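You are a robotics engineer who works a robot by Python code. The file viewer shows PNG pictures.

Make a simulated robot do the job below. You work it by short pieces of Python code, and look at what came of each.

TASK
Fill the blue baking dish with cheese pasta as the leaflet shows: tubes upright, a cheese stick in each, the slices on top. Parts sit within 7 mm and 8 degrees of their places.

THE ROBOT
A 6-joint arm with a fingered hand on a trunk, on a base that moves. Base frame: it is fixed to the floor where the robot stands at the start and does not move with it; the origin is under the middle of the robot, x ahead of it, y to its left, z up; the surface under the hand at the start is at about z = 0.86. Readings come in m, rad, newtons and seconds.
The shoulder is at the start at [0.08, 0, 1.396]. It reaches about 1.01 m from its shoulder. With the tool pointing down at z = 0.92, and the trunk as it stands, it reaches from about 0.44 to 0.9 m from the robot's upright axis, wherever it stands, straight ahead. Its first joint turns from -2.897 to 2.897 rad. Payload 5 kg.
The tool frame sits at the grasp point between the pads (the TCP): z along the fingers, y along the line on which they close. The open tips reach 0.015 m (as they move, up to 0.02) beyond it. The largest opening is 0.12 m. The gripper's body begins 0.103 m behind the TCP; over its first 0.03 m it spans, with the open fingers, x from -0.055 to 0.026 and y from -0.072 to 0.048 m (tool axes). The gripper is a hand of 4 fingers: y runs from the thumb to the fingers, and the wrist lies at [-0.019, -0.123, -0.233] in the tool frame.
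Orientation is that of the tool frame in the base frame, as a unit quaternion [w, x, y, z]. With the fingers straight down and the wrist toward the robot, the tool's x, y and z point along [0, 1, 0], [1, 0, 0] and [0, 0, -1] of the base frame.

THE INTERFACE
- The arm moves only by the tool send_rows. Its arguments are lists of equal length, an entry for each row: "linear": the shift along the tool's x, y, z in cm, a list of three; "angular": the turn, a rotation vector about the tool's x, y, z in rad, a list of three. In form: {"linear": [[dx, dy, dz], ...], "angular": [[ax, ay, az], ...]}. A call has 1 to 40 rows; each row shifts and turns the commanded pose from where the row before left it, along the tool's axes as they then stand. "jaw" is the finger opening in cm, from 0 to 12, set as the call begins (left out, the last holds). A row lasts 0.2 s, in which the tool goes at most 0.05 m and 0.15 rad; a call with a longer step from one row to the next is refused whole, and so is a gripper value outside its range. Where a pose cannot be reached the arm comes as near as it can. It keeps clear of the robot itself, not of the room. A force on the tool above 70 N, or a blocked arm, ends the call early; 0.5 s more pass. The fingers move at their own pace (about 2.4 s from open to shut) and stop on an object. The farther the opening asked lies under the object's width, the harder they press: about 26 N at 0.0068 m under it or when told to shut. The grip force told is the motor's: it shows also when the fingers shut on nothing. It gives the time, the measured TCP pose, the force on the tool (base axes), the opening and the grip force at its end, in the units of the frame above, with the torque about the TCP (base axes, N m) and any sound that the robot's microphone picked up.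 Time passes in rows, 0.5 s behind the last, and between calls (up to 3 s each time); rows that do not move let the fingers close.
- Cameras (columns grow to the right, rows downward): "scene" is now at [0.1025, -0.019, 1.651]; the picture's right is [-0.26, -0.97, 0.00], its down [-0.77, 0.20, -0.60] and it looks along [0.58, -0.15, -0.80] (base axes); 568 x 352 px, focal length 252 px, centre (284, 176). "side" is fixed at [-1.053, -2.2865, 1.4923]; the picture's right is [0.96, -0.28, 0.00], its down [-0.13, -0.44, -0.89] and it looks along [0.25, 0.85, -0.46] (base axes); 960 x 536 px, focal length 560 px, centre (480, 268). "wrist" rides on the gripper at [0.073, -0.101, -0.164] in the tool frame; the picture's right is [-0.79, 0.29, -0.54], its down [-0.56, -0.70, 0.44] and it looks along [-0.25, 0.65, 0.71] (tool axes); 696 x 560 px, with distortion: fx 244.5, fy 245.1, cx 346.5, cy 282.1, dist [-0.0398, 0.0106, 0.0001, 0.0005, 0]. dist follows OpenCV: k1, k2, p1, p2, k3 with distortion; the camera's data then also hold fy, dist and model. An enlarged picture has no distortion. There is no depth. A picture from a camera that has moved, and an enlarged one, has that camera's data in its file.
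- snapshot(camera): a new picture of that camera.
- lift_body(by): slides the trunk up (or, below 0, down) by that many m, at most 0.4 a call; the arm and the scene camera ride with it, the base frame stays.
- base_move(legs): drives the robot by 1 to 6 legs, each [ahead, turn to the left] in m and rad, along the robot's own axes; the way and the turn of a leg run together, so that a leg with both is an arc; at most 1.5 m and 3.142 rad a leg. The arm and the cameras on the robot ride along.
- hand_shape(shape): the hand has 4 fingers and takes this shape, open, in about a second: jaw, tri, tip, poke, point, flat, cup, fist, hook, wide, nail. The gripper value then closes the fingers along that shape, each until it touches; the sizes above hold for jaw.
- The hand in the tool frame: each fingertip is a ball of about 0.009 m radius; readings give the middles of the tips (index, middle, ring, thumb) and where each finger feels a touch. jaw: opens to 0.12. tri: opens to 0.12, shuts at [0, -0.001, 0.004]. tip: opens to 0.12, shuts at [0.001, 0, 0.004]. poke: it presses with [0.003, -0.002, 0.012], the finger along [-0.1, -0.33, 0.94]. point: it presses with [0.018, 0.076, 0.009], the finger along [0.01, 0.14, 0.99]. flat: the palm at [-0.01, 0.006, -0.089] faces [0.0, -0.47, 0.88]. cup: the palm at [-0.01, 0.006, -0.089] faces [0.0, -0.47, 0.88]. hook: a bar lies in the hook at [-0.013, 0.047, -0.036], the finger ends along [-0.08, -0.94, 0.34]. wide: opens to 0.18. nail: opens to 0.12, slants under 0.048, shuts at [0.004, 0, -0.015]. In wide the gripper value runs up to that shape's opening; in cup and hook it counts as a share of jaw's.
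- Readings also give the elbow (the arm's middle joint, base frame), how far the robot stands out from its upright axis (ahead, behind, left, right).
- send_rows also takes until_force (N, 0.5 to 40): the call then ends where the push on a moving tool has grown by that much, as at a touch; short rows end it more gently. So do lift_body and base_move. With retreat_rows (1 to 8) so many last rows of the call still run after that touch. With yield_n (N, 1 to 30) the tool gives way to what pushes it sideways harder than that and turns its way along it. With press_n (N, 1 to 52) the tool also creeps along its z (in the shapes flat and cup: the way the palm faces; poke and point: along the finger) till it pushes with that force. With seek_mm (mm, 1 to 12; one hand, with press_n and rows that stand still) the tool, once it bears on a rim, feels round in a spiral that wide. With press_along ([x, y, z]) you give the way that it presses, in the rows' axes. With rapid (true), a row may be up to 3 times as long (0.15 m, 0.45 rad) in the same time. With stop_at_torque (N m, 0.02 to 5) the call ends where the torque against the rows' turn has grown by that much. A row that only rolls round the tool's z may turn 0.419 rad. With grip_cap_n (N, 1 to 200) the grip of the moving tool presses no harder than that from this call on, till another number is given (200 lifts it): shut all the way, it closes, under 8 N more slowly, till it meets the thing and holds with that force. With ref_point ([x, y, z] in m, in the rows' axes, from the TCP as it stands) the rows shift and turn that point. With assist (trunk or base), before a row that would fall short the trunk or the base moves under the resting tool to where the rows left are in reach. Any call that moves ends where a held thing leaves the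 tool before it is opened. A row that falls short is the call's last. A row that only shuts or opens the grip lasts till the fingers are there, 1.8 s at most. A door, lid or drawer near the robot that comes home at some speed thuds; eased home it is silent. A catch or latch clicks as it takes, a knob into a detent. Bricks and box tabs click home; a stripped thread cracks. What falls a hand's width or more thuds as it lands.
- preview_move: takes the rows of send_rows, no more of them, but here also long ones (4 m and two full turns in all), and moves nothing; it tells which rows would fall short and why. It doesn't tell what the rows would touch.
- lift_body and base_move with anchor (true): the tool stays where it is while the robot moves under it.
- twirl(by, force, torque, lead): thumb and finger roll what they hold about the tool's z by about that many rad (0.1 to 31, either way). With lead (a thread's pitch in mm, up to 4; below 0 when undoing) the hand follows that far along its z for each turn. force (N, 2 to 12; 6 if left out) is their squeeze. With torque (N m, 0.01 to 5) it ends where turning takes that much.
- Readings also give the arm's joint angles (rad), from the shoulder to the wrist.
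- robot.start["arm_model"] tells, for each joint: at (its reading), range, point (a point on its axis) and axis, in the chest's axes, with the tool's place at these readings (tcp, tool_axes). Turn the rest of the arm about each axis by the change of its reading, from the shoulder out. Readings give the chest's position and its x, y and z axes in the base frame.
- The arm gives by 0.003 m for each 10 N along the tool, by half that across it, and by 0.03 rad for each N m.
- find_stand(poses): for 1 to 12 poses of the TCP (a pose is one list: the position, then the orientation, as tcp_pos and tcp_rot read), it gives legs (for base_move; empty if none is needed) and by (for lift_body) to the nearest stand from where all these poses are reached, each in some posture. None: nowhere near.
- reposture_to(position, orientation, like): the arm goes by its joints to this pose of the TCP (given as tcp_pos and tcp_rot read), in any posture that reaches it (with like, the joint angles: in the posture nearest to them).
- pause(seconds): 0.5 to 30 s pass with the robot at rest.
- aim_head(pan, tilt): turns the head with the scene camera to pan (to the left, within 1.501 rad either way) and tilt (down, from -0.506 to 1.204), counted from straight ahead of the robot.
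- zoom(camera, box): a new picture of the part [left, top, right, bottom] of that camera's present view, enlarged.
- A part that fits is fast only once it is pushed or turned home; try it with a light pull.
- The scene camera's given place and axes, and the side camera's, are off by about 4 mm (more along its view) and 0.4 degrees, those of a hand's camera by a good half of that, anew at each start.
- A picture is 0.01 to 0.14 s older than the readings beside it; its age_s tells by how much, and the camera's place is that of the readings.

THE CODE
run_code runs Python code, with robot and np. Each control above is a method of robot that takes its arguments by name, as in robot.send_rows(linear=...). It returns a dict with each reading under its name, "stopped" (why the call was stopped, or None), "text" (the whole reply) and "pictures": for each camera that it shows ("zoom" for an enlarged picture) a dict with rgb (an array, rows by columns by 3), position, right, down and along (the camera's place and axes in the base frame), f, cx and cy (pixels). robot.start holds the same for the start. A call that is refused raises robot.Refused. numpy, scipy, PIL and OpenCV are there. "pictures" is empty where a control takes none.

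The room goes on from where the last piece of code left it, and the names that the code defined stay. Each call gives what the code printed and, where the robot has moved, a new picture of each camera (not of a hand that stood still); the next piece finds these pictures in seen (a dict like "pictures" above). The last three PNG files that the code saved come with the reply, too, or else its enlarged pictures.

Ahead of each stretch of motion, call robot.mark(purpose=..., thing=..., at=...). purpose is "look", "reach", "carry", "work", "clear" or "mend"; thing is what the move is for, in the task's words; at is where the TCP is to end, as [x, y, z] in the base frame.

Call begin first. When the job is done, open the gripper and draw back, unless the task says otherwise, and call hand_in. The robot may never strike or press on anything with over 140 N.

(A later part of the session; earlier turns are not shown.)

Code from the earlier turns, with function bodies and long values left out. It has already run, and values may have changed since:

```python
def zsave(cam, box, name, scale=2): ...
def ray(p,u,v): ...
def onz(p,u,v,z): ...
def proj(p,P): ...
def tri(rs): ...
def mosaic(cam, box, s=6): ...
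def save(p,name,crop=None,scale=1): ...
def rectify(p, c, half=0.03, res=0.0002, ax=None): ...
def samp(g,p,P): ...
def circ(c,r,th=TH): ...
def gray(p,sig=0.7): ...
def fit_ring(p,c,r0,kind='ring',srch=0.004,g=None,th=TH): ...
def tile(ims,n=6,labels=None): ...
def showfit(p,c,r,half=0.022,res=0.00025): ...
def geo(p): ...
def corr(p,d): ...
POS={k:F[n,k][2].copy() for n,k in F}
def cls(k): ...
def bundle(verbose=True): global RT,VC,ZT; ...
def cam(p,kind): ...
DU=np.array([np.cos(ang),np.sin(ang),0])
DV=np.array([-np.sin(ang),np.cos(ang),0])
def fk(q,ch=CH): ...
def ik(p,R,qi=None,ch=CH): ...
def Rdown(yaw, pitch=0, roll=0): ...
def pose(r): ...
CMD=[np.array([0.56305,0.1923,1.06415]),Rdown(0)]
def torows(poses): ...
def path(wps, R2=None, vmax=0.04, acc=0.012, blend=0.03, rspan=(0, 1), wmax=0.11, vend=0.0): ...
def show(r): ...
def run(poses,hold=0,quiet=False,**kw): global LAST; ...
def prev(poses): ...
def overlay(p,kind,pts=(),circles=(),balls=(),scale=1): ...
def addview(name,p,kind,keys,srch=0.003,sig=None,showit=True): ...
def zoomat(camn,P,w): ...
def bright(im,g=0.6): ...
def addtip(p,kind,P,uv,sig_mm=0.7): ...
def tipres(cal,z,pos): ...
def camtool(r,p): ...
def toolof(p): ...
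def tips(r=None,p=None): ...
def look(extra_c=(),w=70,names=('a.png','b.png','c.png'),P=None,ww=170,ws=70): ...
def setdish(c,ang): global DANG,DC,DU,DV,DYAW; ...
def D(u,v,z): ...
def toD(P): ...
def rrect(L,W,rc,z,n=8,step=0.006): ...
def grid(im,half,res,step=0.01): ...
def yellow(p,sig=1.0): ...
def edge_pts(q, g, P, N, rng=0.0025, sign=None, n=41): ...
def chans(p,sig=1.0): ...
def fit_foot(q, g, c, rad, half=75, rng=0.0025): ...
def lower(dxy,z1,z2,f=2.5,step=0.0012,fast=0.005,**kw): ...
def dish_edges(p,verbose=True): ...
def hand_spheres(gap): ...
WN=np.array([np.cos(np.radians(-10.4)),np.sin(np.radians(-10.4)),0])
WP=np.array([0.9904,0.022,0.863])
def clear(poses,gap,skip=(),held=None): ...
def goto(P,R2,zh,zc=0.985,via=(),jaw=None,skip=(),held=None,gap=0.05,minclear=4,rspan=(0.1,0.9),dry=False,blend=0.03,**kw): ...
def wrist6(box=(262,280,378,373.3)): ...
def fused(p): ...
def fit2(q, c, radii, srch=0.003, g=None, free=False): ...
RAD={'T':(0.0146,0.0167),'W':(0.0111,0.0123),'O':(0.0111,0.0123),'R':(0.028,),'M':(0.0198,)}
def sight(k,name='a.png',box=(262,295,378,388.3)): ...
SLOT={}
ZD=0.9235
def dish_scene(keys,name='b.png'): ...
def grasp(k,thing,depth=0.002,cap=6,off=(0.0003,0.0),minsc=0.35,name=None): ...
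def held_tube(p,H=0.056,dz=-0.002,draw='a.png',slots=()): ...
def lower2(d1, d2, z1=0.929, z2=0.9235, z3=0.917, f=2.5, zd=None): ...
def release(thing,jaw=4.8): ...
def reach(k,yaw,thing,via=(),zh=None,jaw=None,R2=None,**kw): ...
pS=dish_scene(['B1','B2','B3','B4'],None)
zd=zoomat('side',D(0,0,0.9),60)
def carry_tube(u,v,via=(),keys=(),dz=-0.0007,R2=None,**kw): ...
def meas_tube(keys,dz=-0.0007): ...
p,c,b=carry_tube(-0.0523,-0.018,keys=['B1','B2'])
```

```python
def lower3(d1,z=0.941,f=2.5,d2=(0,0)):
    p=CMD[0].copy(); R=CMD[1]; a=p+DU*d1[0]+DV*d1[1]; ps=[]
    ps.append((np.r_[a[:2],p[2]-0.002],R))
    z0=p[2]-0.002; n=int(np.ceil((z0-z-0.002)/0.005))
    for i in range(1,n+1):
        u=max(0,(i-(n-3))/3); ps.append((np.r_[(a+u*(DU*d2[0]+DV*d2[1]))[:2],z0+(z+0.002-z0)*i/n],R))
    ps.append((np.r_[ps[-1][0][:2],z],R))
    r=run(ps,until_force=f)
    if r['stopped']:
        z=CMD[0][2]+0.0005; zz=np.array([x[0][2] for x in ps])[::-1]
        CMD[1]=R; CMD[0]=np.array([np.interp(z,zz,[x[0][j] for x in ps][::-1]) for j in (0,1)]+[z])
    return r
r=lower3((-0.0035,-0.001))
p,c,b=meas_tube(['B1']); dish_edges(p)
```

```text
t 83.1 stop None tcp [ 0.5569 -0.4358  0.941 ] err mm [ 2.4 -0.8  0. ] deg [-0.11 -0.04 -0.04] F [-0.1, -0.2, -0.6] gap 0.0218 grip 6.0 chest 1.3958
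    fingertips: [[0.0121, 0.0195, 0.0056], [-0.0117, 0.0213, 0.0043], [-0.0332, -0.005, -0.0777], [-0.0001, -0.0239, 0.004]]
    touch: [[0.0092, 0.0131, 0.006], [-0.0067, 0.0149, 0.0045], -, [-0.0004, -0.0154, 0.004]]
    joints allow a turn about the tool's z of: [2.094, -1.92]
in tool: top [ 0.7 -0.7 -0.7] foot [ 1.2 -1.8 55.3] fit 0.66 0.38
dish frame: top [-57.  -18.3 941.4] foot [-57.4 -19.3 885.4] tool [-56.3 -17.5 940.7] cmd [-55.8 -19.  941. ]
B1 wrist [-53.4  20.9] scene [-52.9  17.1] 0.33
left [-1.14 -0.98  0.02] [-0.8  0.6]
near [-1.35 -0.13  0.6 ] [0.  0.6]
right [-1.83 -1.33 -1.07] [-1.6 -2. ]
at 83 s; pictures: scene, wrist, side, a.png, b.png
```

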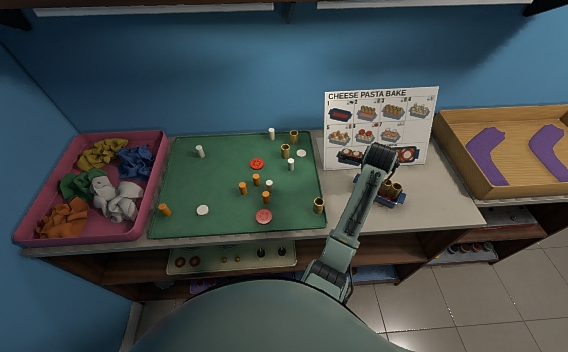

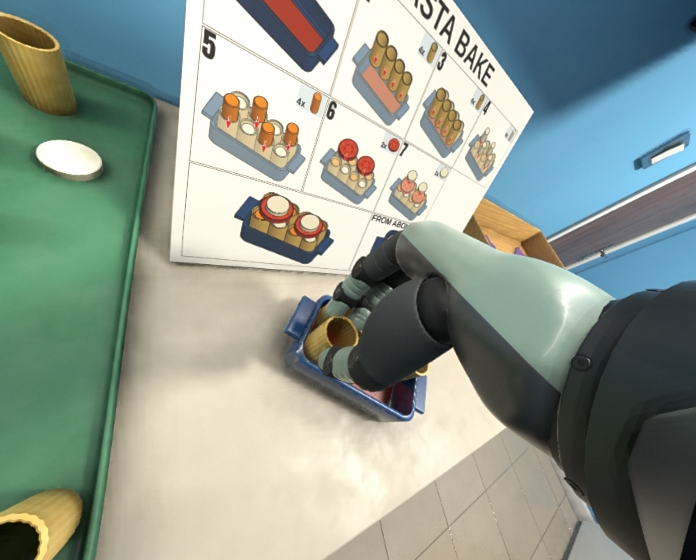

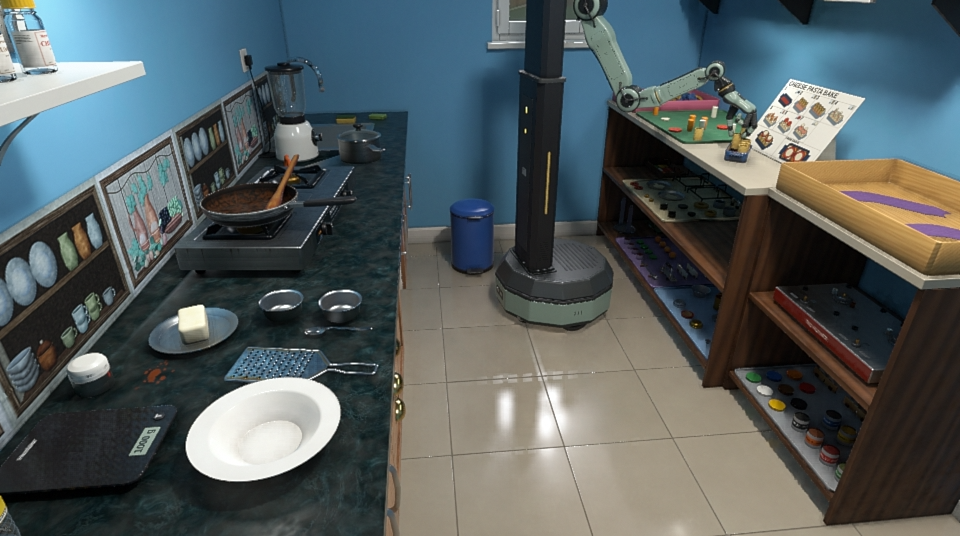

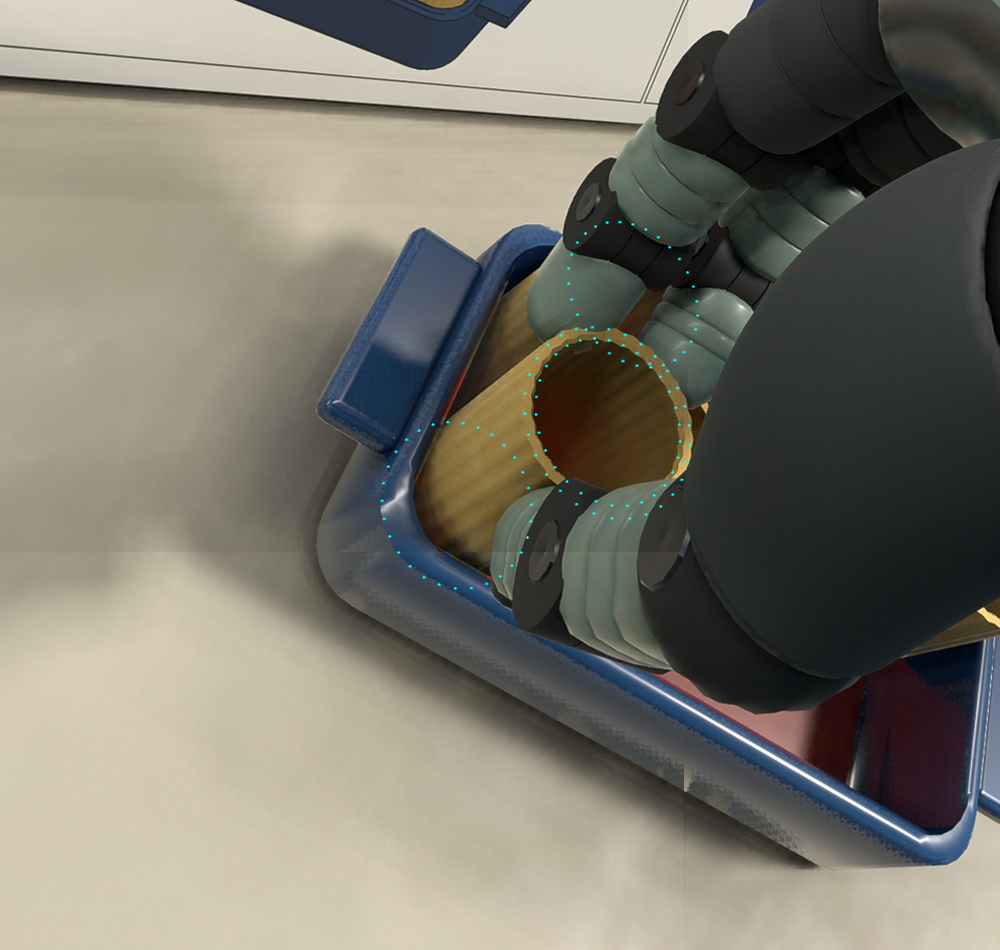

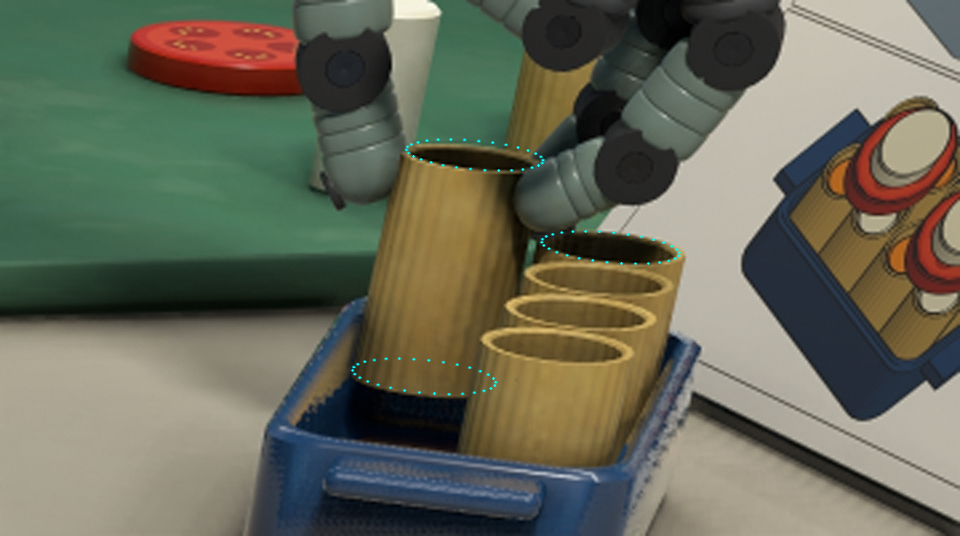

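```python
SLOT['F1']=(-0.053,-0.018)
r=release('pasta tube'); show(r)
reach('T_nr',DYAW,'pasta tube')
def check_dish(keys=None):
    pS=dish_scene(keys or list(SLOT),None)
    save(grid(rectify(cam(pS,'scene'),D(0,0,ZD),(0.11,0.07),0.00025,(DU,-DV)),(0.11,0.07),0.00025),'b.png')
    zd=zoomat('side',D(0,0,0.9),60); save(overlay(zd,'side',circles=[(D(*SLOT[k],ZD),RT) for k in SLOT]),'a.png')
check_dish()
res=sight('T_nr','c.png')
```

```text
t 84.8 stop None tcp [ 0.5571 -0.4359  0.9414] err mm [ 2.6 -0.9  0.4] deg [-0.11 -0.04 -0.04] F [0.4, 0.0, -0.1] gap 0.0477 grip 0.0 chest 1.3958
    mean force: [-0.1, -0.02, -0.19]
    fingertips: [[0.0114, 0.0329, 0.004], [-0.0115, 0.0331, 0.0057], [-0.0329, -0.0076, -0.0665], [-0.001, -0.0346, 0.0028]]
    joints allow a turn about the tool's z of: [2.094, -1.92]
9 rows; clearance {'leaflet': 82, 'R_f': 149, 'O_f': 157}
B1 [-53.  17.] 0.87; B2 [-19.4  18.2] 0.88; B3 [16.1 18.3] 0.9; B4 [51.6 17.4] 0.9; F1 [-54.  -18.4] 0.96; 
T_nr seen off by [1.2 0.8 0. ] score 0.92 in tool [ 1.6 -1.9 24.3]
at 87 s; pictures: scene, wrist, side, b.png, a.png, c.png
```

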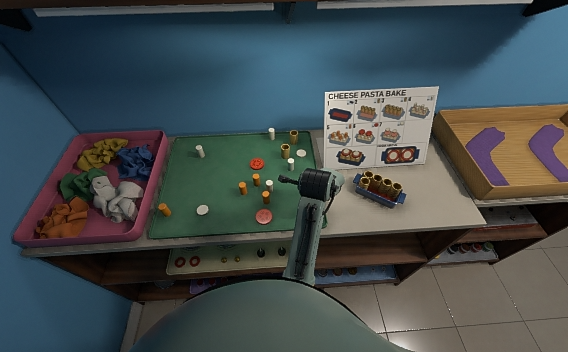

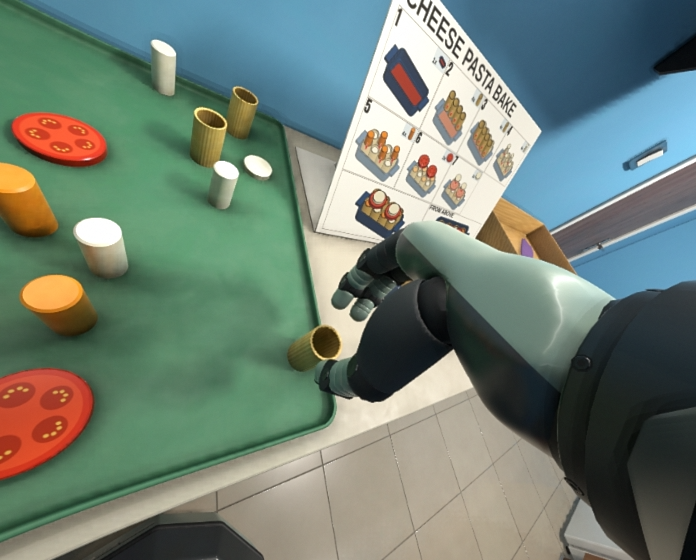

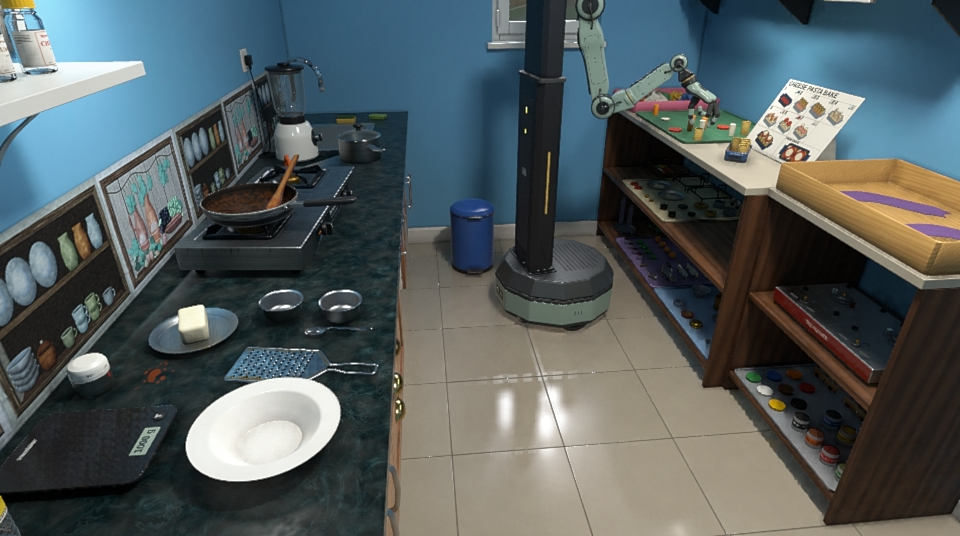

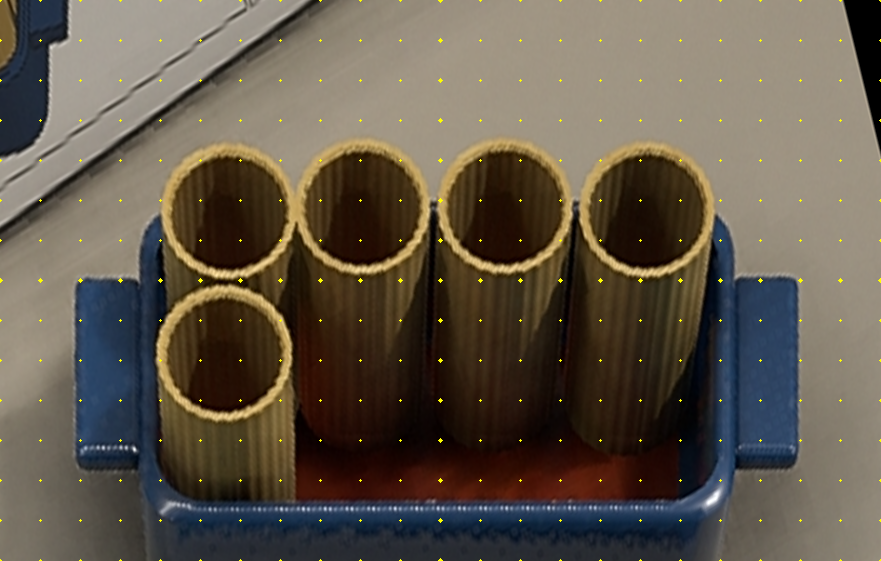

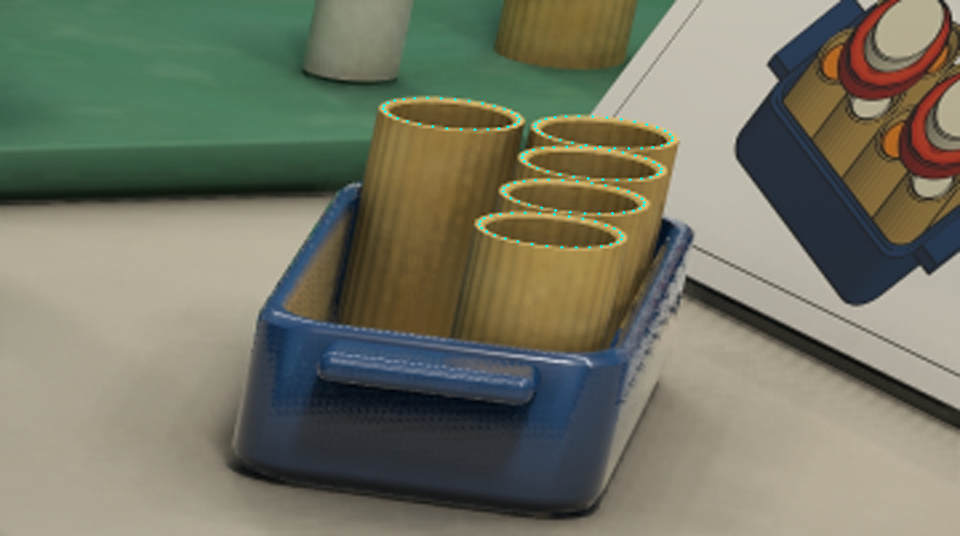

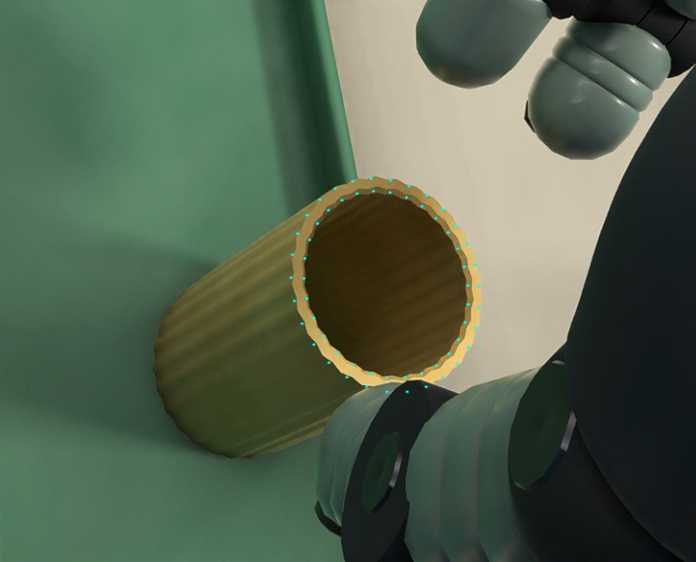

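```python
grasp('T_nr','pasta tube',depth=0.0007)
p,c,b=carry_tube(-0.0185,-0.0185,keys=['B1','F1']); dish_edges(p)
```

```text
T_nr seen off by [1.2 0.8 0. ] score 0.92 in tool [ 1.6 -1.9 24.3]
t 89.2 stop None tcp [ 0.5141 -0.246   0.9213] err mm [ 2.  -0.9  0.5] deg [ 0.11  0.04 -0.04] F [-0.9, -0.4, 1.2] gap 0.0239 grip 4.3 chest 1.3958
    mean force: [0.05, -0.11, 0.04]
    fingertips: [[0.0124, 0.018, 0.0051], [-0.0111, 0.0214, 0.0053], [-0.033, -0.0089, -0.0666], [0.0001, -0.0269, 0.0047]]
    touch: [[0.0079, 0.0123, 0.0052], [-0.0085, 0.0146, 0.0052], -, [-0.0005, -0.018, 0.0039]]
    joints allow a turn about the tool's z of: [1.047, -1.745]
10 rows; clearance {'leaflet': 132, 'R_f': 143, 'O_f': 154}
t 91.8 stop None tcp [ 0.5287 -0.4609  0.9872] err mm [ 0.6  0.5 -0.8] deg [ 0.11  0.04 -0.04] F [0.1, -0.2, 0.5] gap 0.0243 grip 5.9 chest 1.3958
    fingertips: [[0.011, 0.0189, 0.0046], [-0.0111, 0.0214, 0.0053], [-0.0329, -0.0059, -0.0788], [0.0001, -0.0258, 0.0034]]
    touch: [[0.0087, 0.0129, 0.0047], [-0.0081, 0.0155, 0.0047], -, [-0.0011, -0.0178, 0.0042]]
    joints allow a turn about the tool's z of: [1.571, -2.094]
in tool: top [-0.9 -2.2 -0.7] foot [-2.5 -2.7 55.3] fit 0.69 0.09
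dish frame: top [-17.8 -20.2 988. ] foot [-16.3 -20.7 932. ] tool [-18.7 -18.  987.3] cmd [-18.5 -18.5 988. ]
B1 wrist [-53.9  17.9] scene [-53.  17.] 0.93
F1 wrist [-55.1 -17.6] scene [-54.  -18.4] 0.93
left [-1.06 -0.34  0.74] [-0.6  0.8]
near [-0.22  0.03  0.55] [ 0.1 -2.4]
right [-1.83 -1.52 -1.12] [-1.9 -1. ]
at 92 s; pictures: scene, wrist, side, a.png, b.png
```

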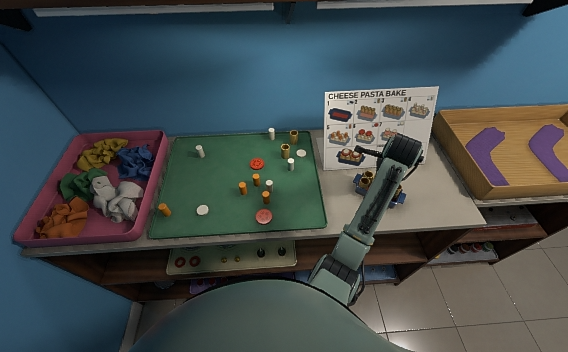

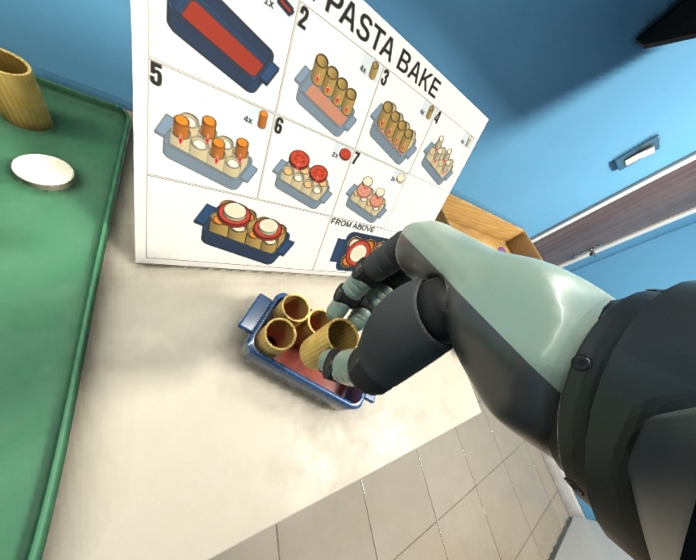

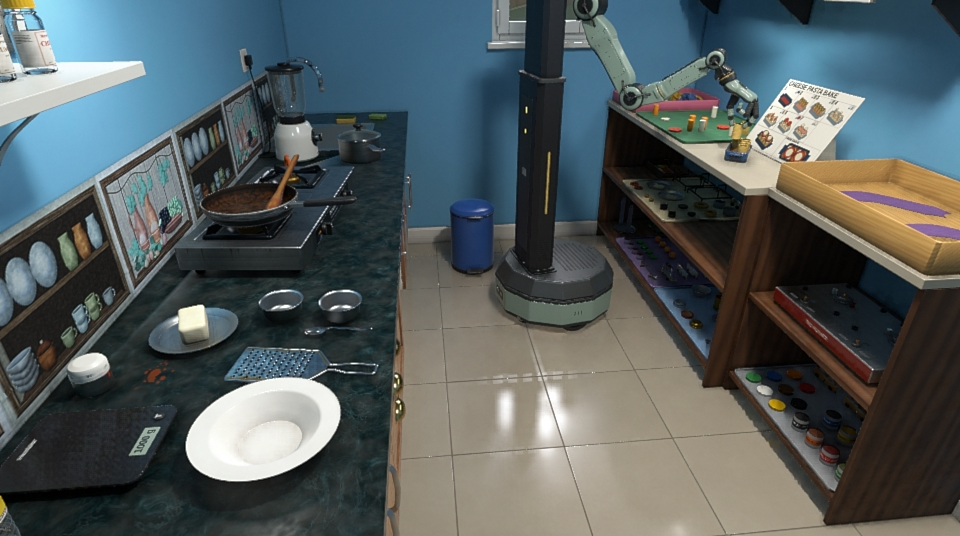

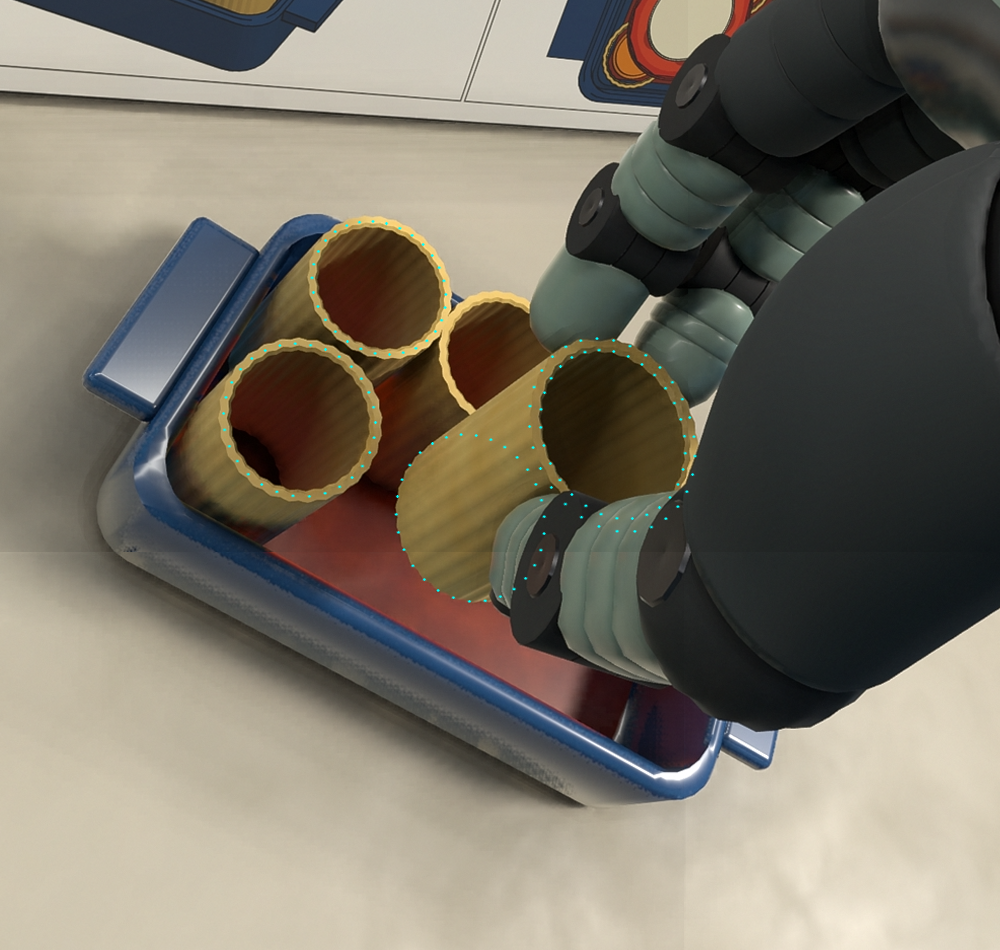

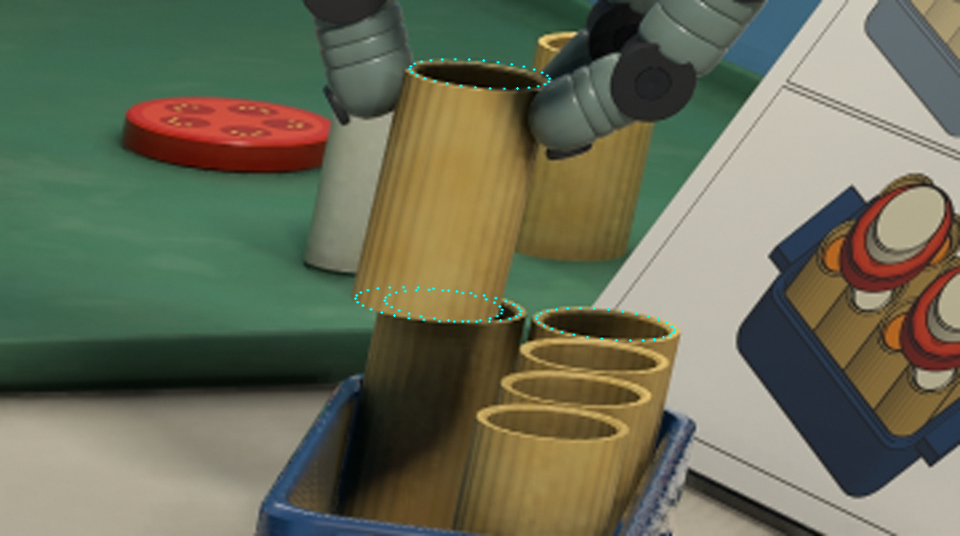

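```python
r=lower3((-0.0014,0.0032))
p,c,b=meas_tube(['B1','F1'])
```

```text
t 94.4 stop None tcp [ 0.5321 -0.4651  0.9397] err mm [ 0.8 -2.4 -1.3] deg [ 0.11  0.04 -0.04] F [0.2, -0.5, -0.4] gap 0.0243 grip 6.8 chest 1.3958
    fingertips: [[0.011, 0.0189, 0.0046], [-0.0111, 0.0214, 0.0053], [-0.0329, -0.0059, -0.0788], [0.0001, -0.0258, 0.0034]]
    touch: [[0.0089, 0.0118, 0.0046], [-0.0072, 0.0151, 0.0042], -, [-0.0019, -0.0181, 0.0037]]
    joints allow a turn about the tool's z of: [2.094, -1.92]
in tool: top [-0.9 -2.2 -0.7] foot [-1.8 -1.4 55.3] fit 0.68 0.49
dish frame: top [-18.4 -15.6 941. ] foot [-17.6 -14.9 885. ] tool [-19.3 -13.4 940.3] cmd [-19.9 -15.3 941. ]
B1 wrist [-53.4  17.1] scene [-53.  17.] 0.9
F1 wrist [-54.5 -18.3] scene [-54.  -18.4] 0.91
at 94 s; pictures: scene, wrist, side, a.png, b.png
```

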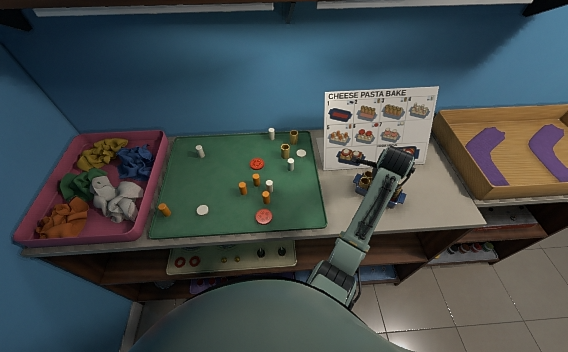

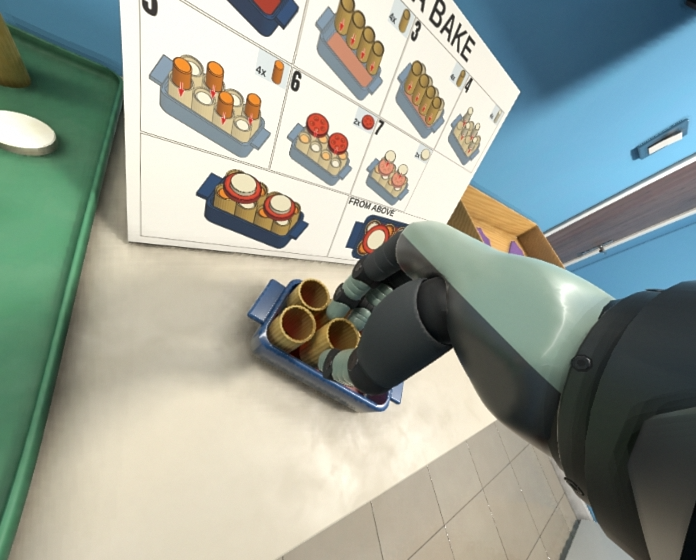

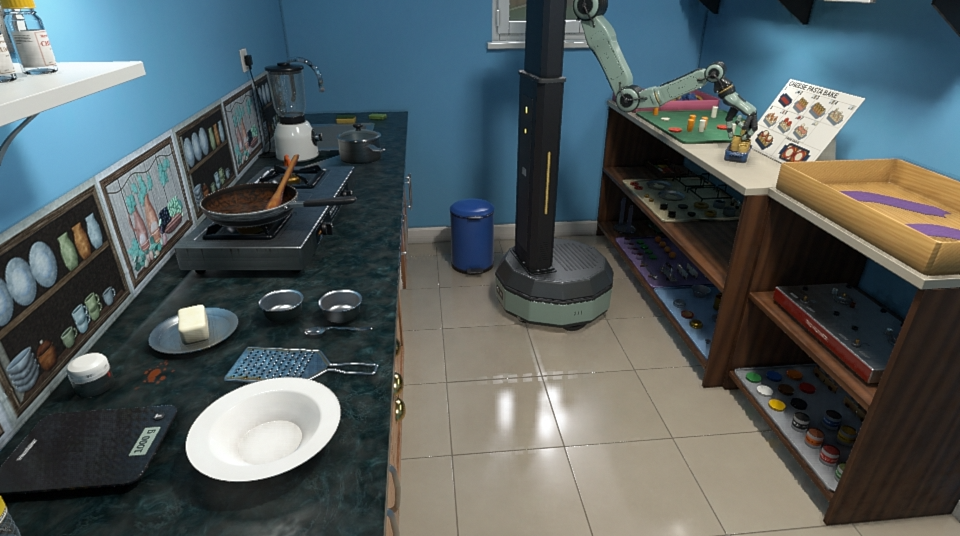

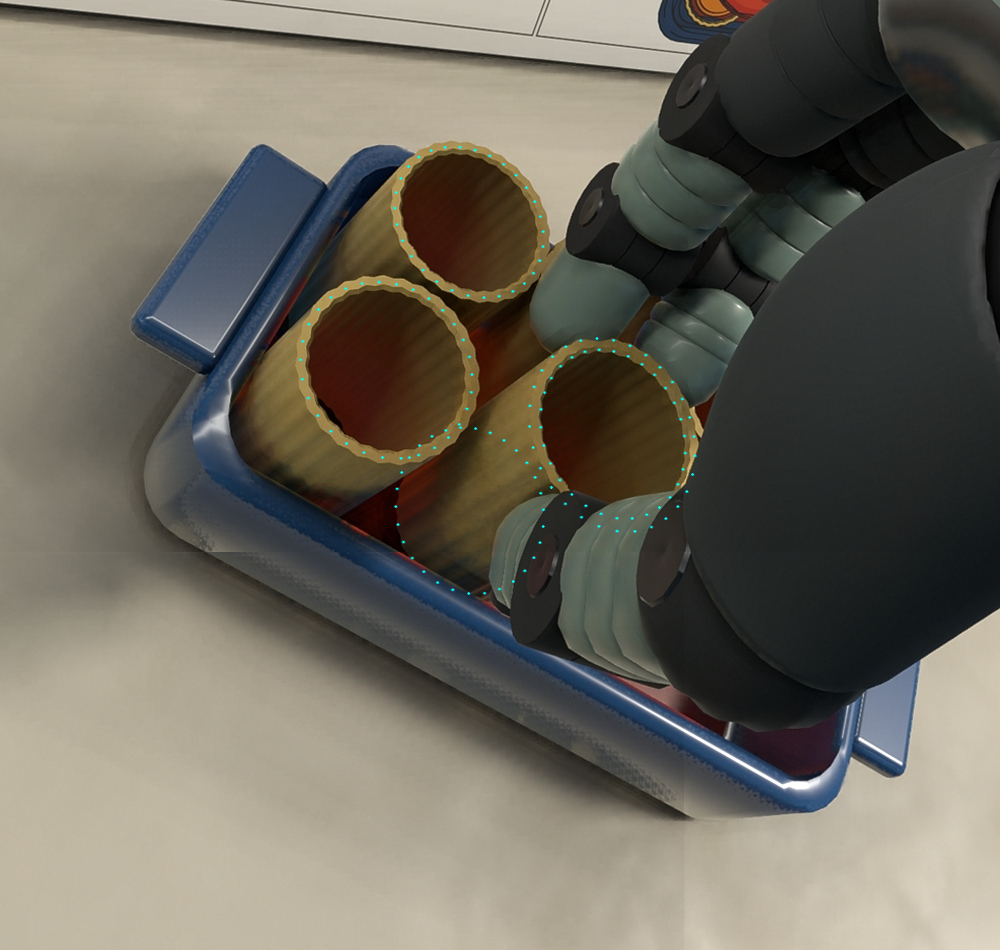

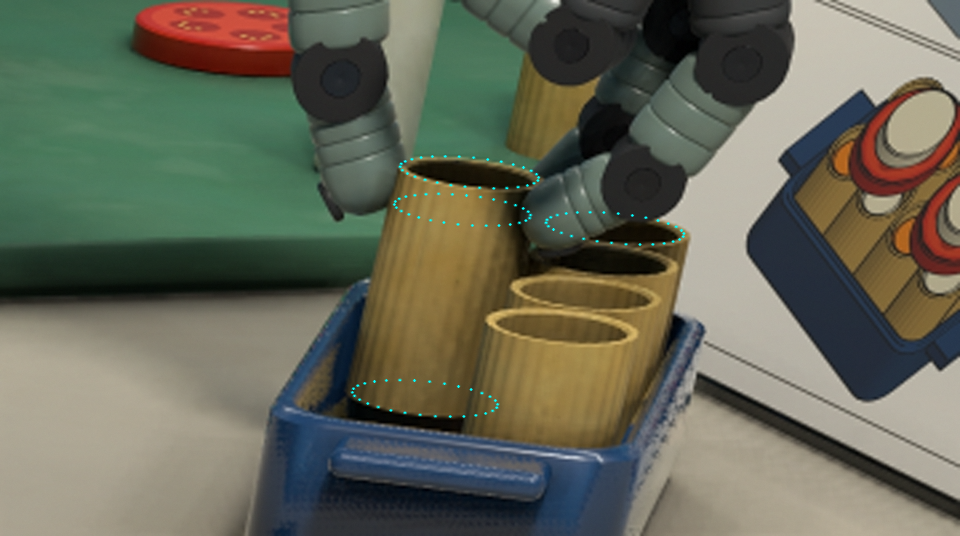

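```python
SLOT['F2']=(-0.0175,-0.0165)
r=release('pasta tube')
reach('T_r',DYAW,'pasta tube',via=[(0.64,-0.27)],blend=0.04,minclear=15)
check_dish()
res=sight('T_r','c.png')
```

```text
13 rows; clearance {'T_fr': 28, 'W_r': 40, 'leaflet': 47}
B1 [-53.1  17. ] 0.87; B2 [-19.5  18.3] 0.87; B3 [16.  18.4] 0.9; B4 [51.6 17.5] 0.89; F1 [-54.7 -18.4] 0.94; F2 [-21.2 -16.2] 0.94; 
T_r seen off by [0.8 0.6 0. ] score 0.95 in tool [ 0.2 -1.  22.5]
at 99 s; pictures: scene, wrist, side, b.png, a.png, c.png
```

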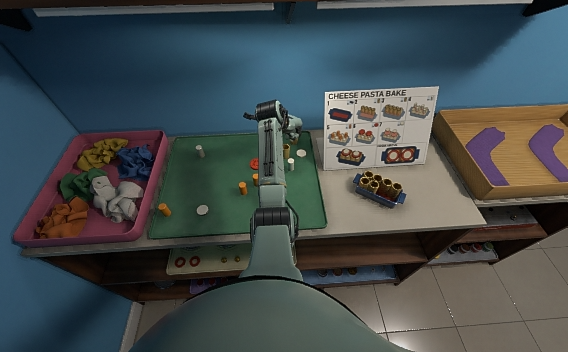

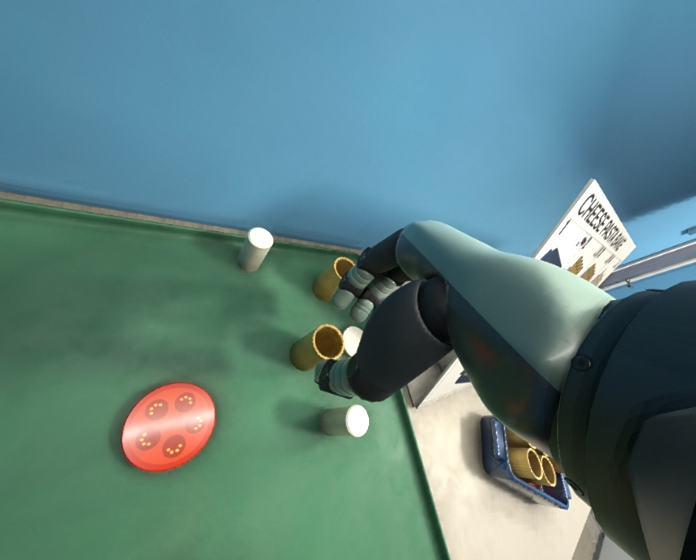

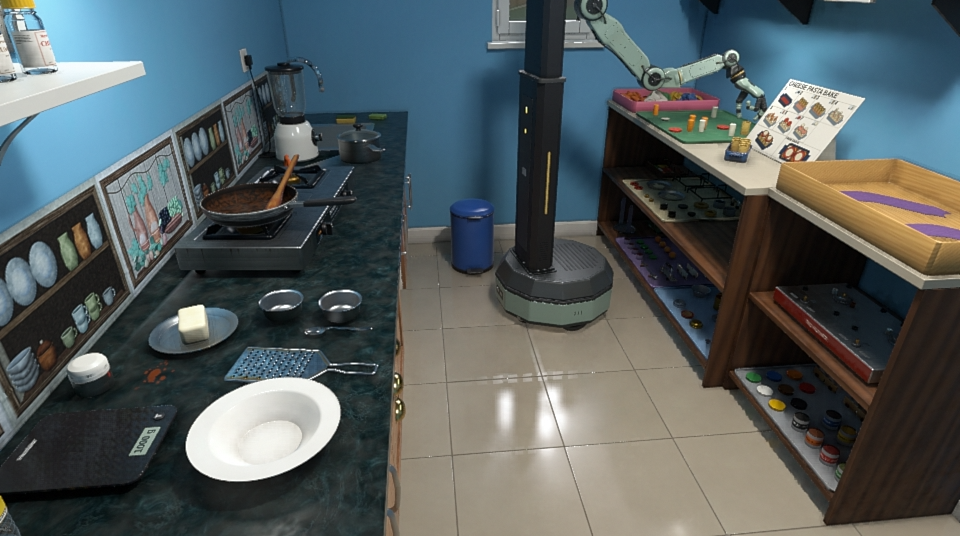

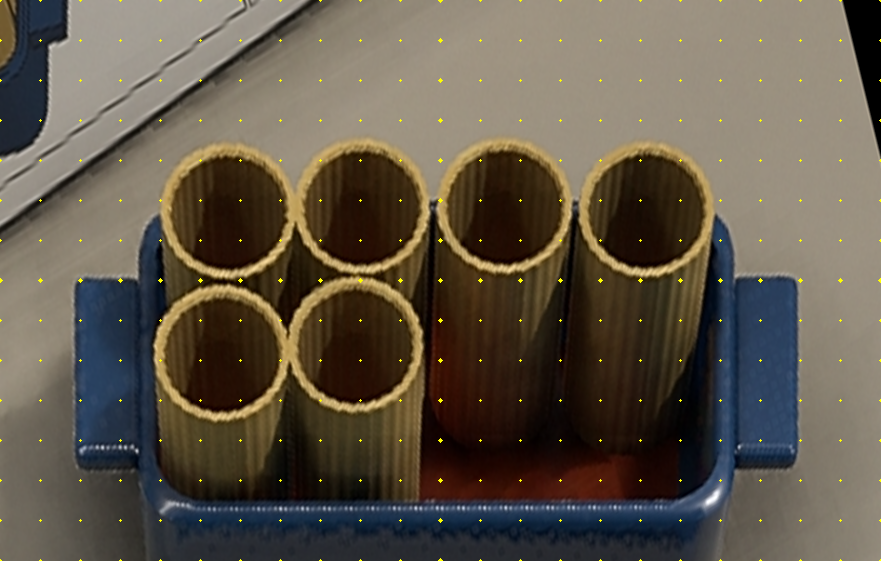

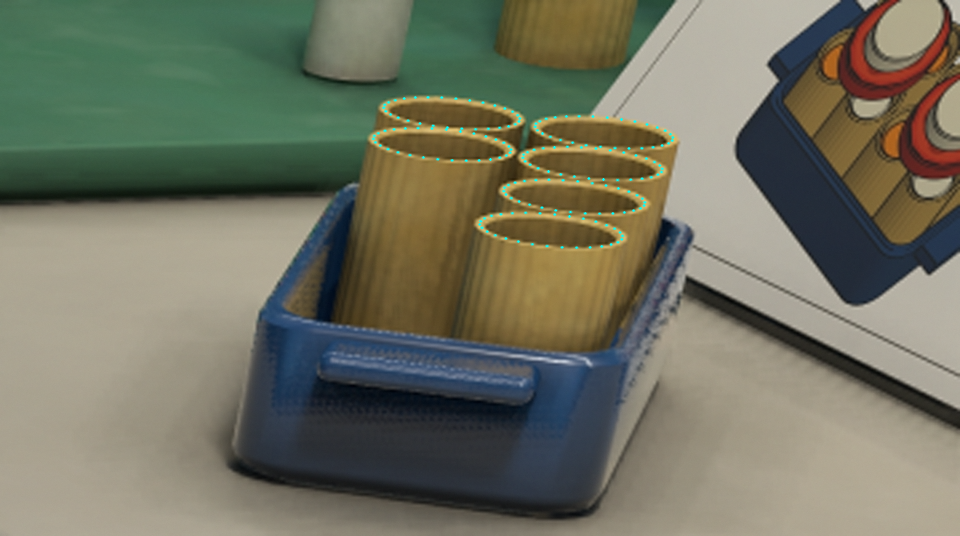

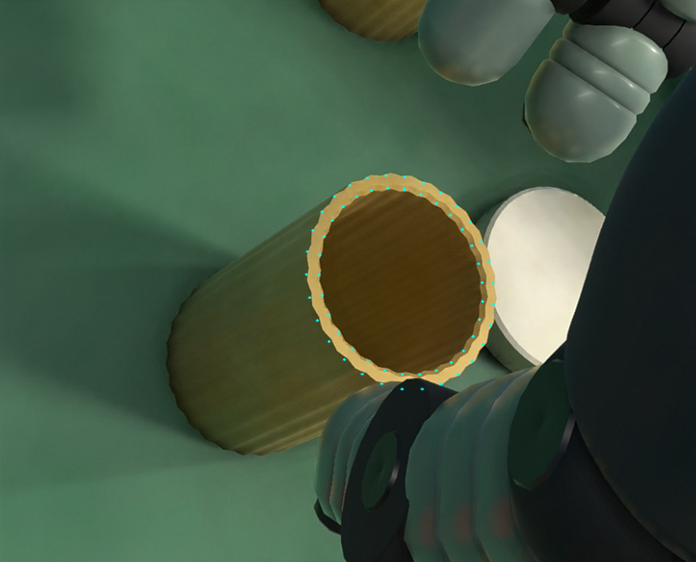

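```python
pw=fused(mosaic('wrist',[180,190,380,330],s=5)); q=cam(pw,'wrist')
cc,kk,sc=fit2(q,POS['W_f'],RAD['W'],0.004); print(cc,POS['W_f'],sc)
line=[WP+np.cross([0,0,1],WN)*s for s in np.linspace(-0.35,-0.05,31)]
save(overlay(pw,'wrist',pts=line,circles=[(cc,0.0123),(cc-[0,0,0.051],0.0123)]),'c.png')
grasp('T_r','pasta tube',depth=0.0007)
p,c,b=carry_tube(0.0155,-0.0175,keys=['B2','F1','F2'],via=[(0.64,-0.27)],blend=0.04,minclear=10)
```

```text
[ 0.90832951 -0.16936717  0.91711802] [ 0.90730192 -0.1694753   0.91711802] 0.5908656370012442
T_r seen off by [0.8 0.6 0. ] score 0.95 in tool [ 0.2 -1.  22.5]
t 101.2 stop None tcp [ 0.7915 -0.202   0.9221] err mm [ 2.2 -1.9 -0.4] deg [ 0.11  0.04 -0.04] F [-0.2, -0.9, 0.7] gap 0.0257 grip 4.6 chest 1.3958
    mean force: [0.08, -0.14, 0.03]
    fingertips: [[0.0119, 0.0198, 0.0045], [-0.0106, 0.0196, 0.0033], [-0.0333, -0.0085, -0.0648], [0.0004, -0.0283, 0.0039]]
    touch: [[0.008, 0.0125, 0.0053], -, -, [0.0011, -0.0186, 0.0036]]
    joints allow a turn about the tool's z of: [0.873, -1.571]
14 rows; clearance {'T_fr': 24, 'M_r': 33, 'W_r': 36}
t 104.6 stop None tcp [ 0.5041 -0.4857  0.986 ] err mm [-0.3  0.1 -2. ] deg [ 0.11  0.04 -0.04] F [0.2, -0.5, 0.6] gap 0.0258 grip 4.2 chest 1.3958
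    fingertips: [[0.0104, 0.0216, 0.0046], [-0.0117, 0.0195, 0.0058], [-0.0338, -0.0059, -0.0763], [0.0006, -0.0253, 0.0033]]
    touch: [[0.0073, 0.0146, 0.0048], [-0.0089, 0.0128, 0.005], -, [0.0001, -0.0179, 0.004]]
    joints allow a turn about the tool's z of: [1.571, -1.92]
in tool: top [ 1.3 -1.3 -0.7] foot [ 1.9 -1.8 55.3] fit 0.65 0.08
dish frame: top [ 14.5 -18.2 987.3] foot [ 13.8 -18.8 931.3] tool [ 15.9 -16.8 986.6] cmd [ 15.5 -17.5 988. ]
B2 wrist [-20.3  18. ] scene [-19.5  18.3] 0.93
F1 wrist [-55.4 -18.5] scene [-54.7 -18.4] 0.93
F2 wrist [-22.1 -16.4] scene [-21.2 -16.2] 0.93
at 105 s; pictures: scene, wrist, side, c.png, a.png, b.png
```

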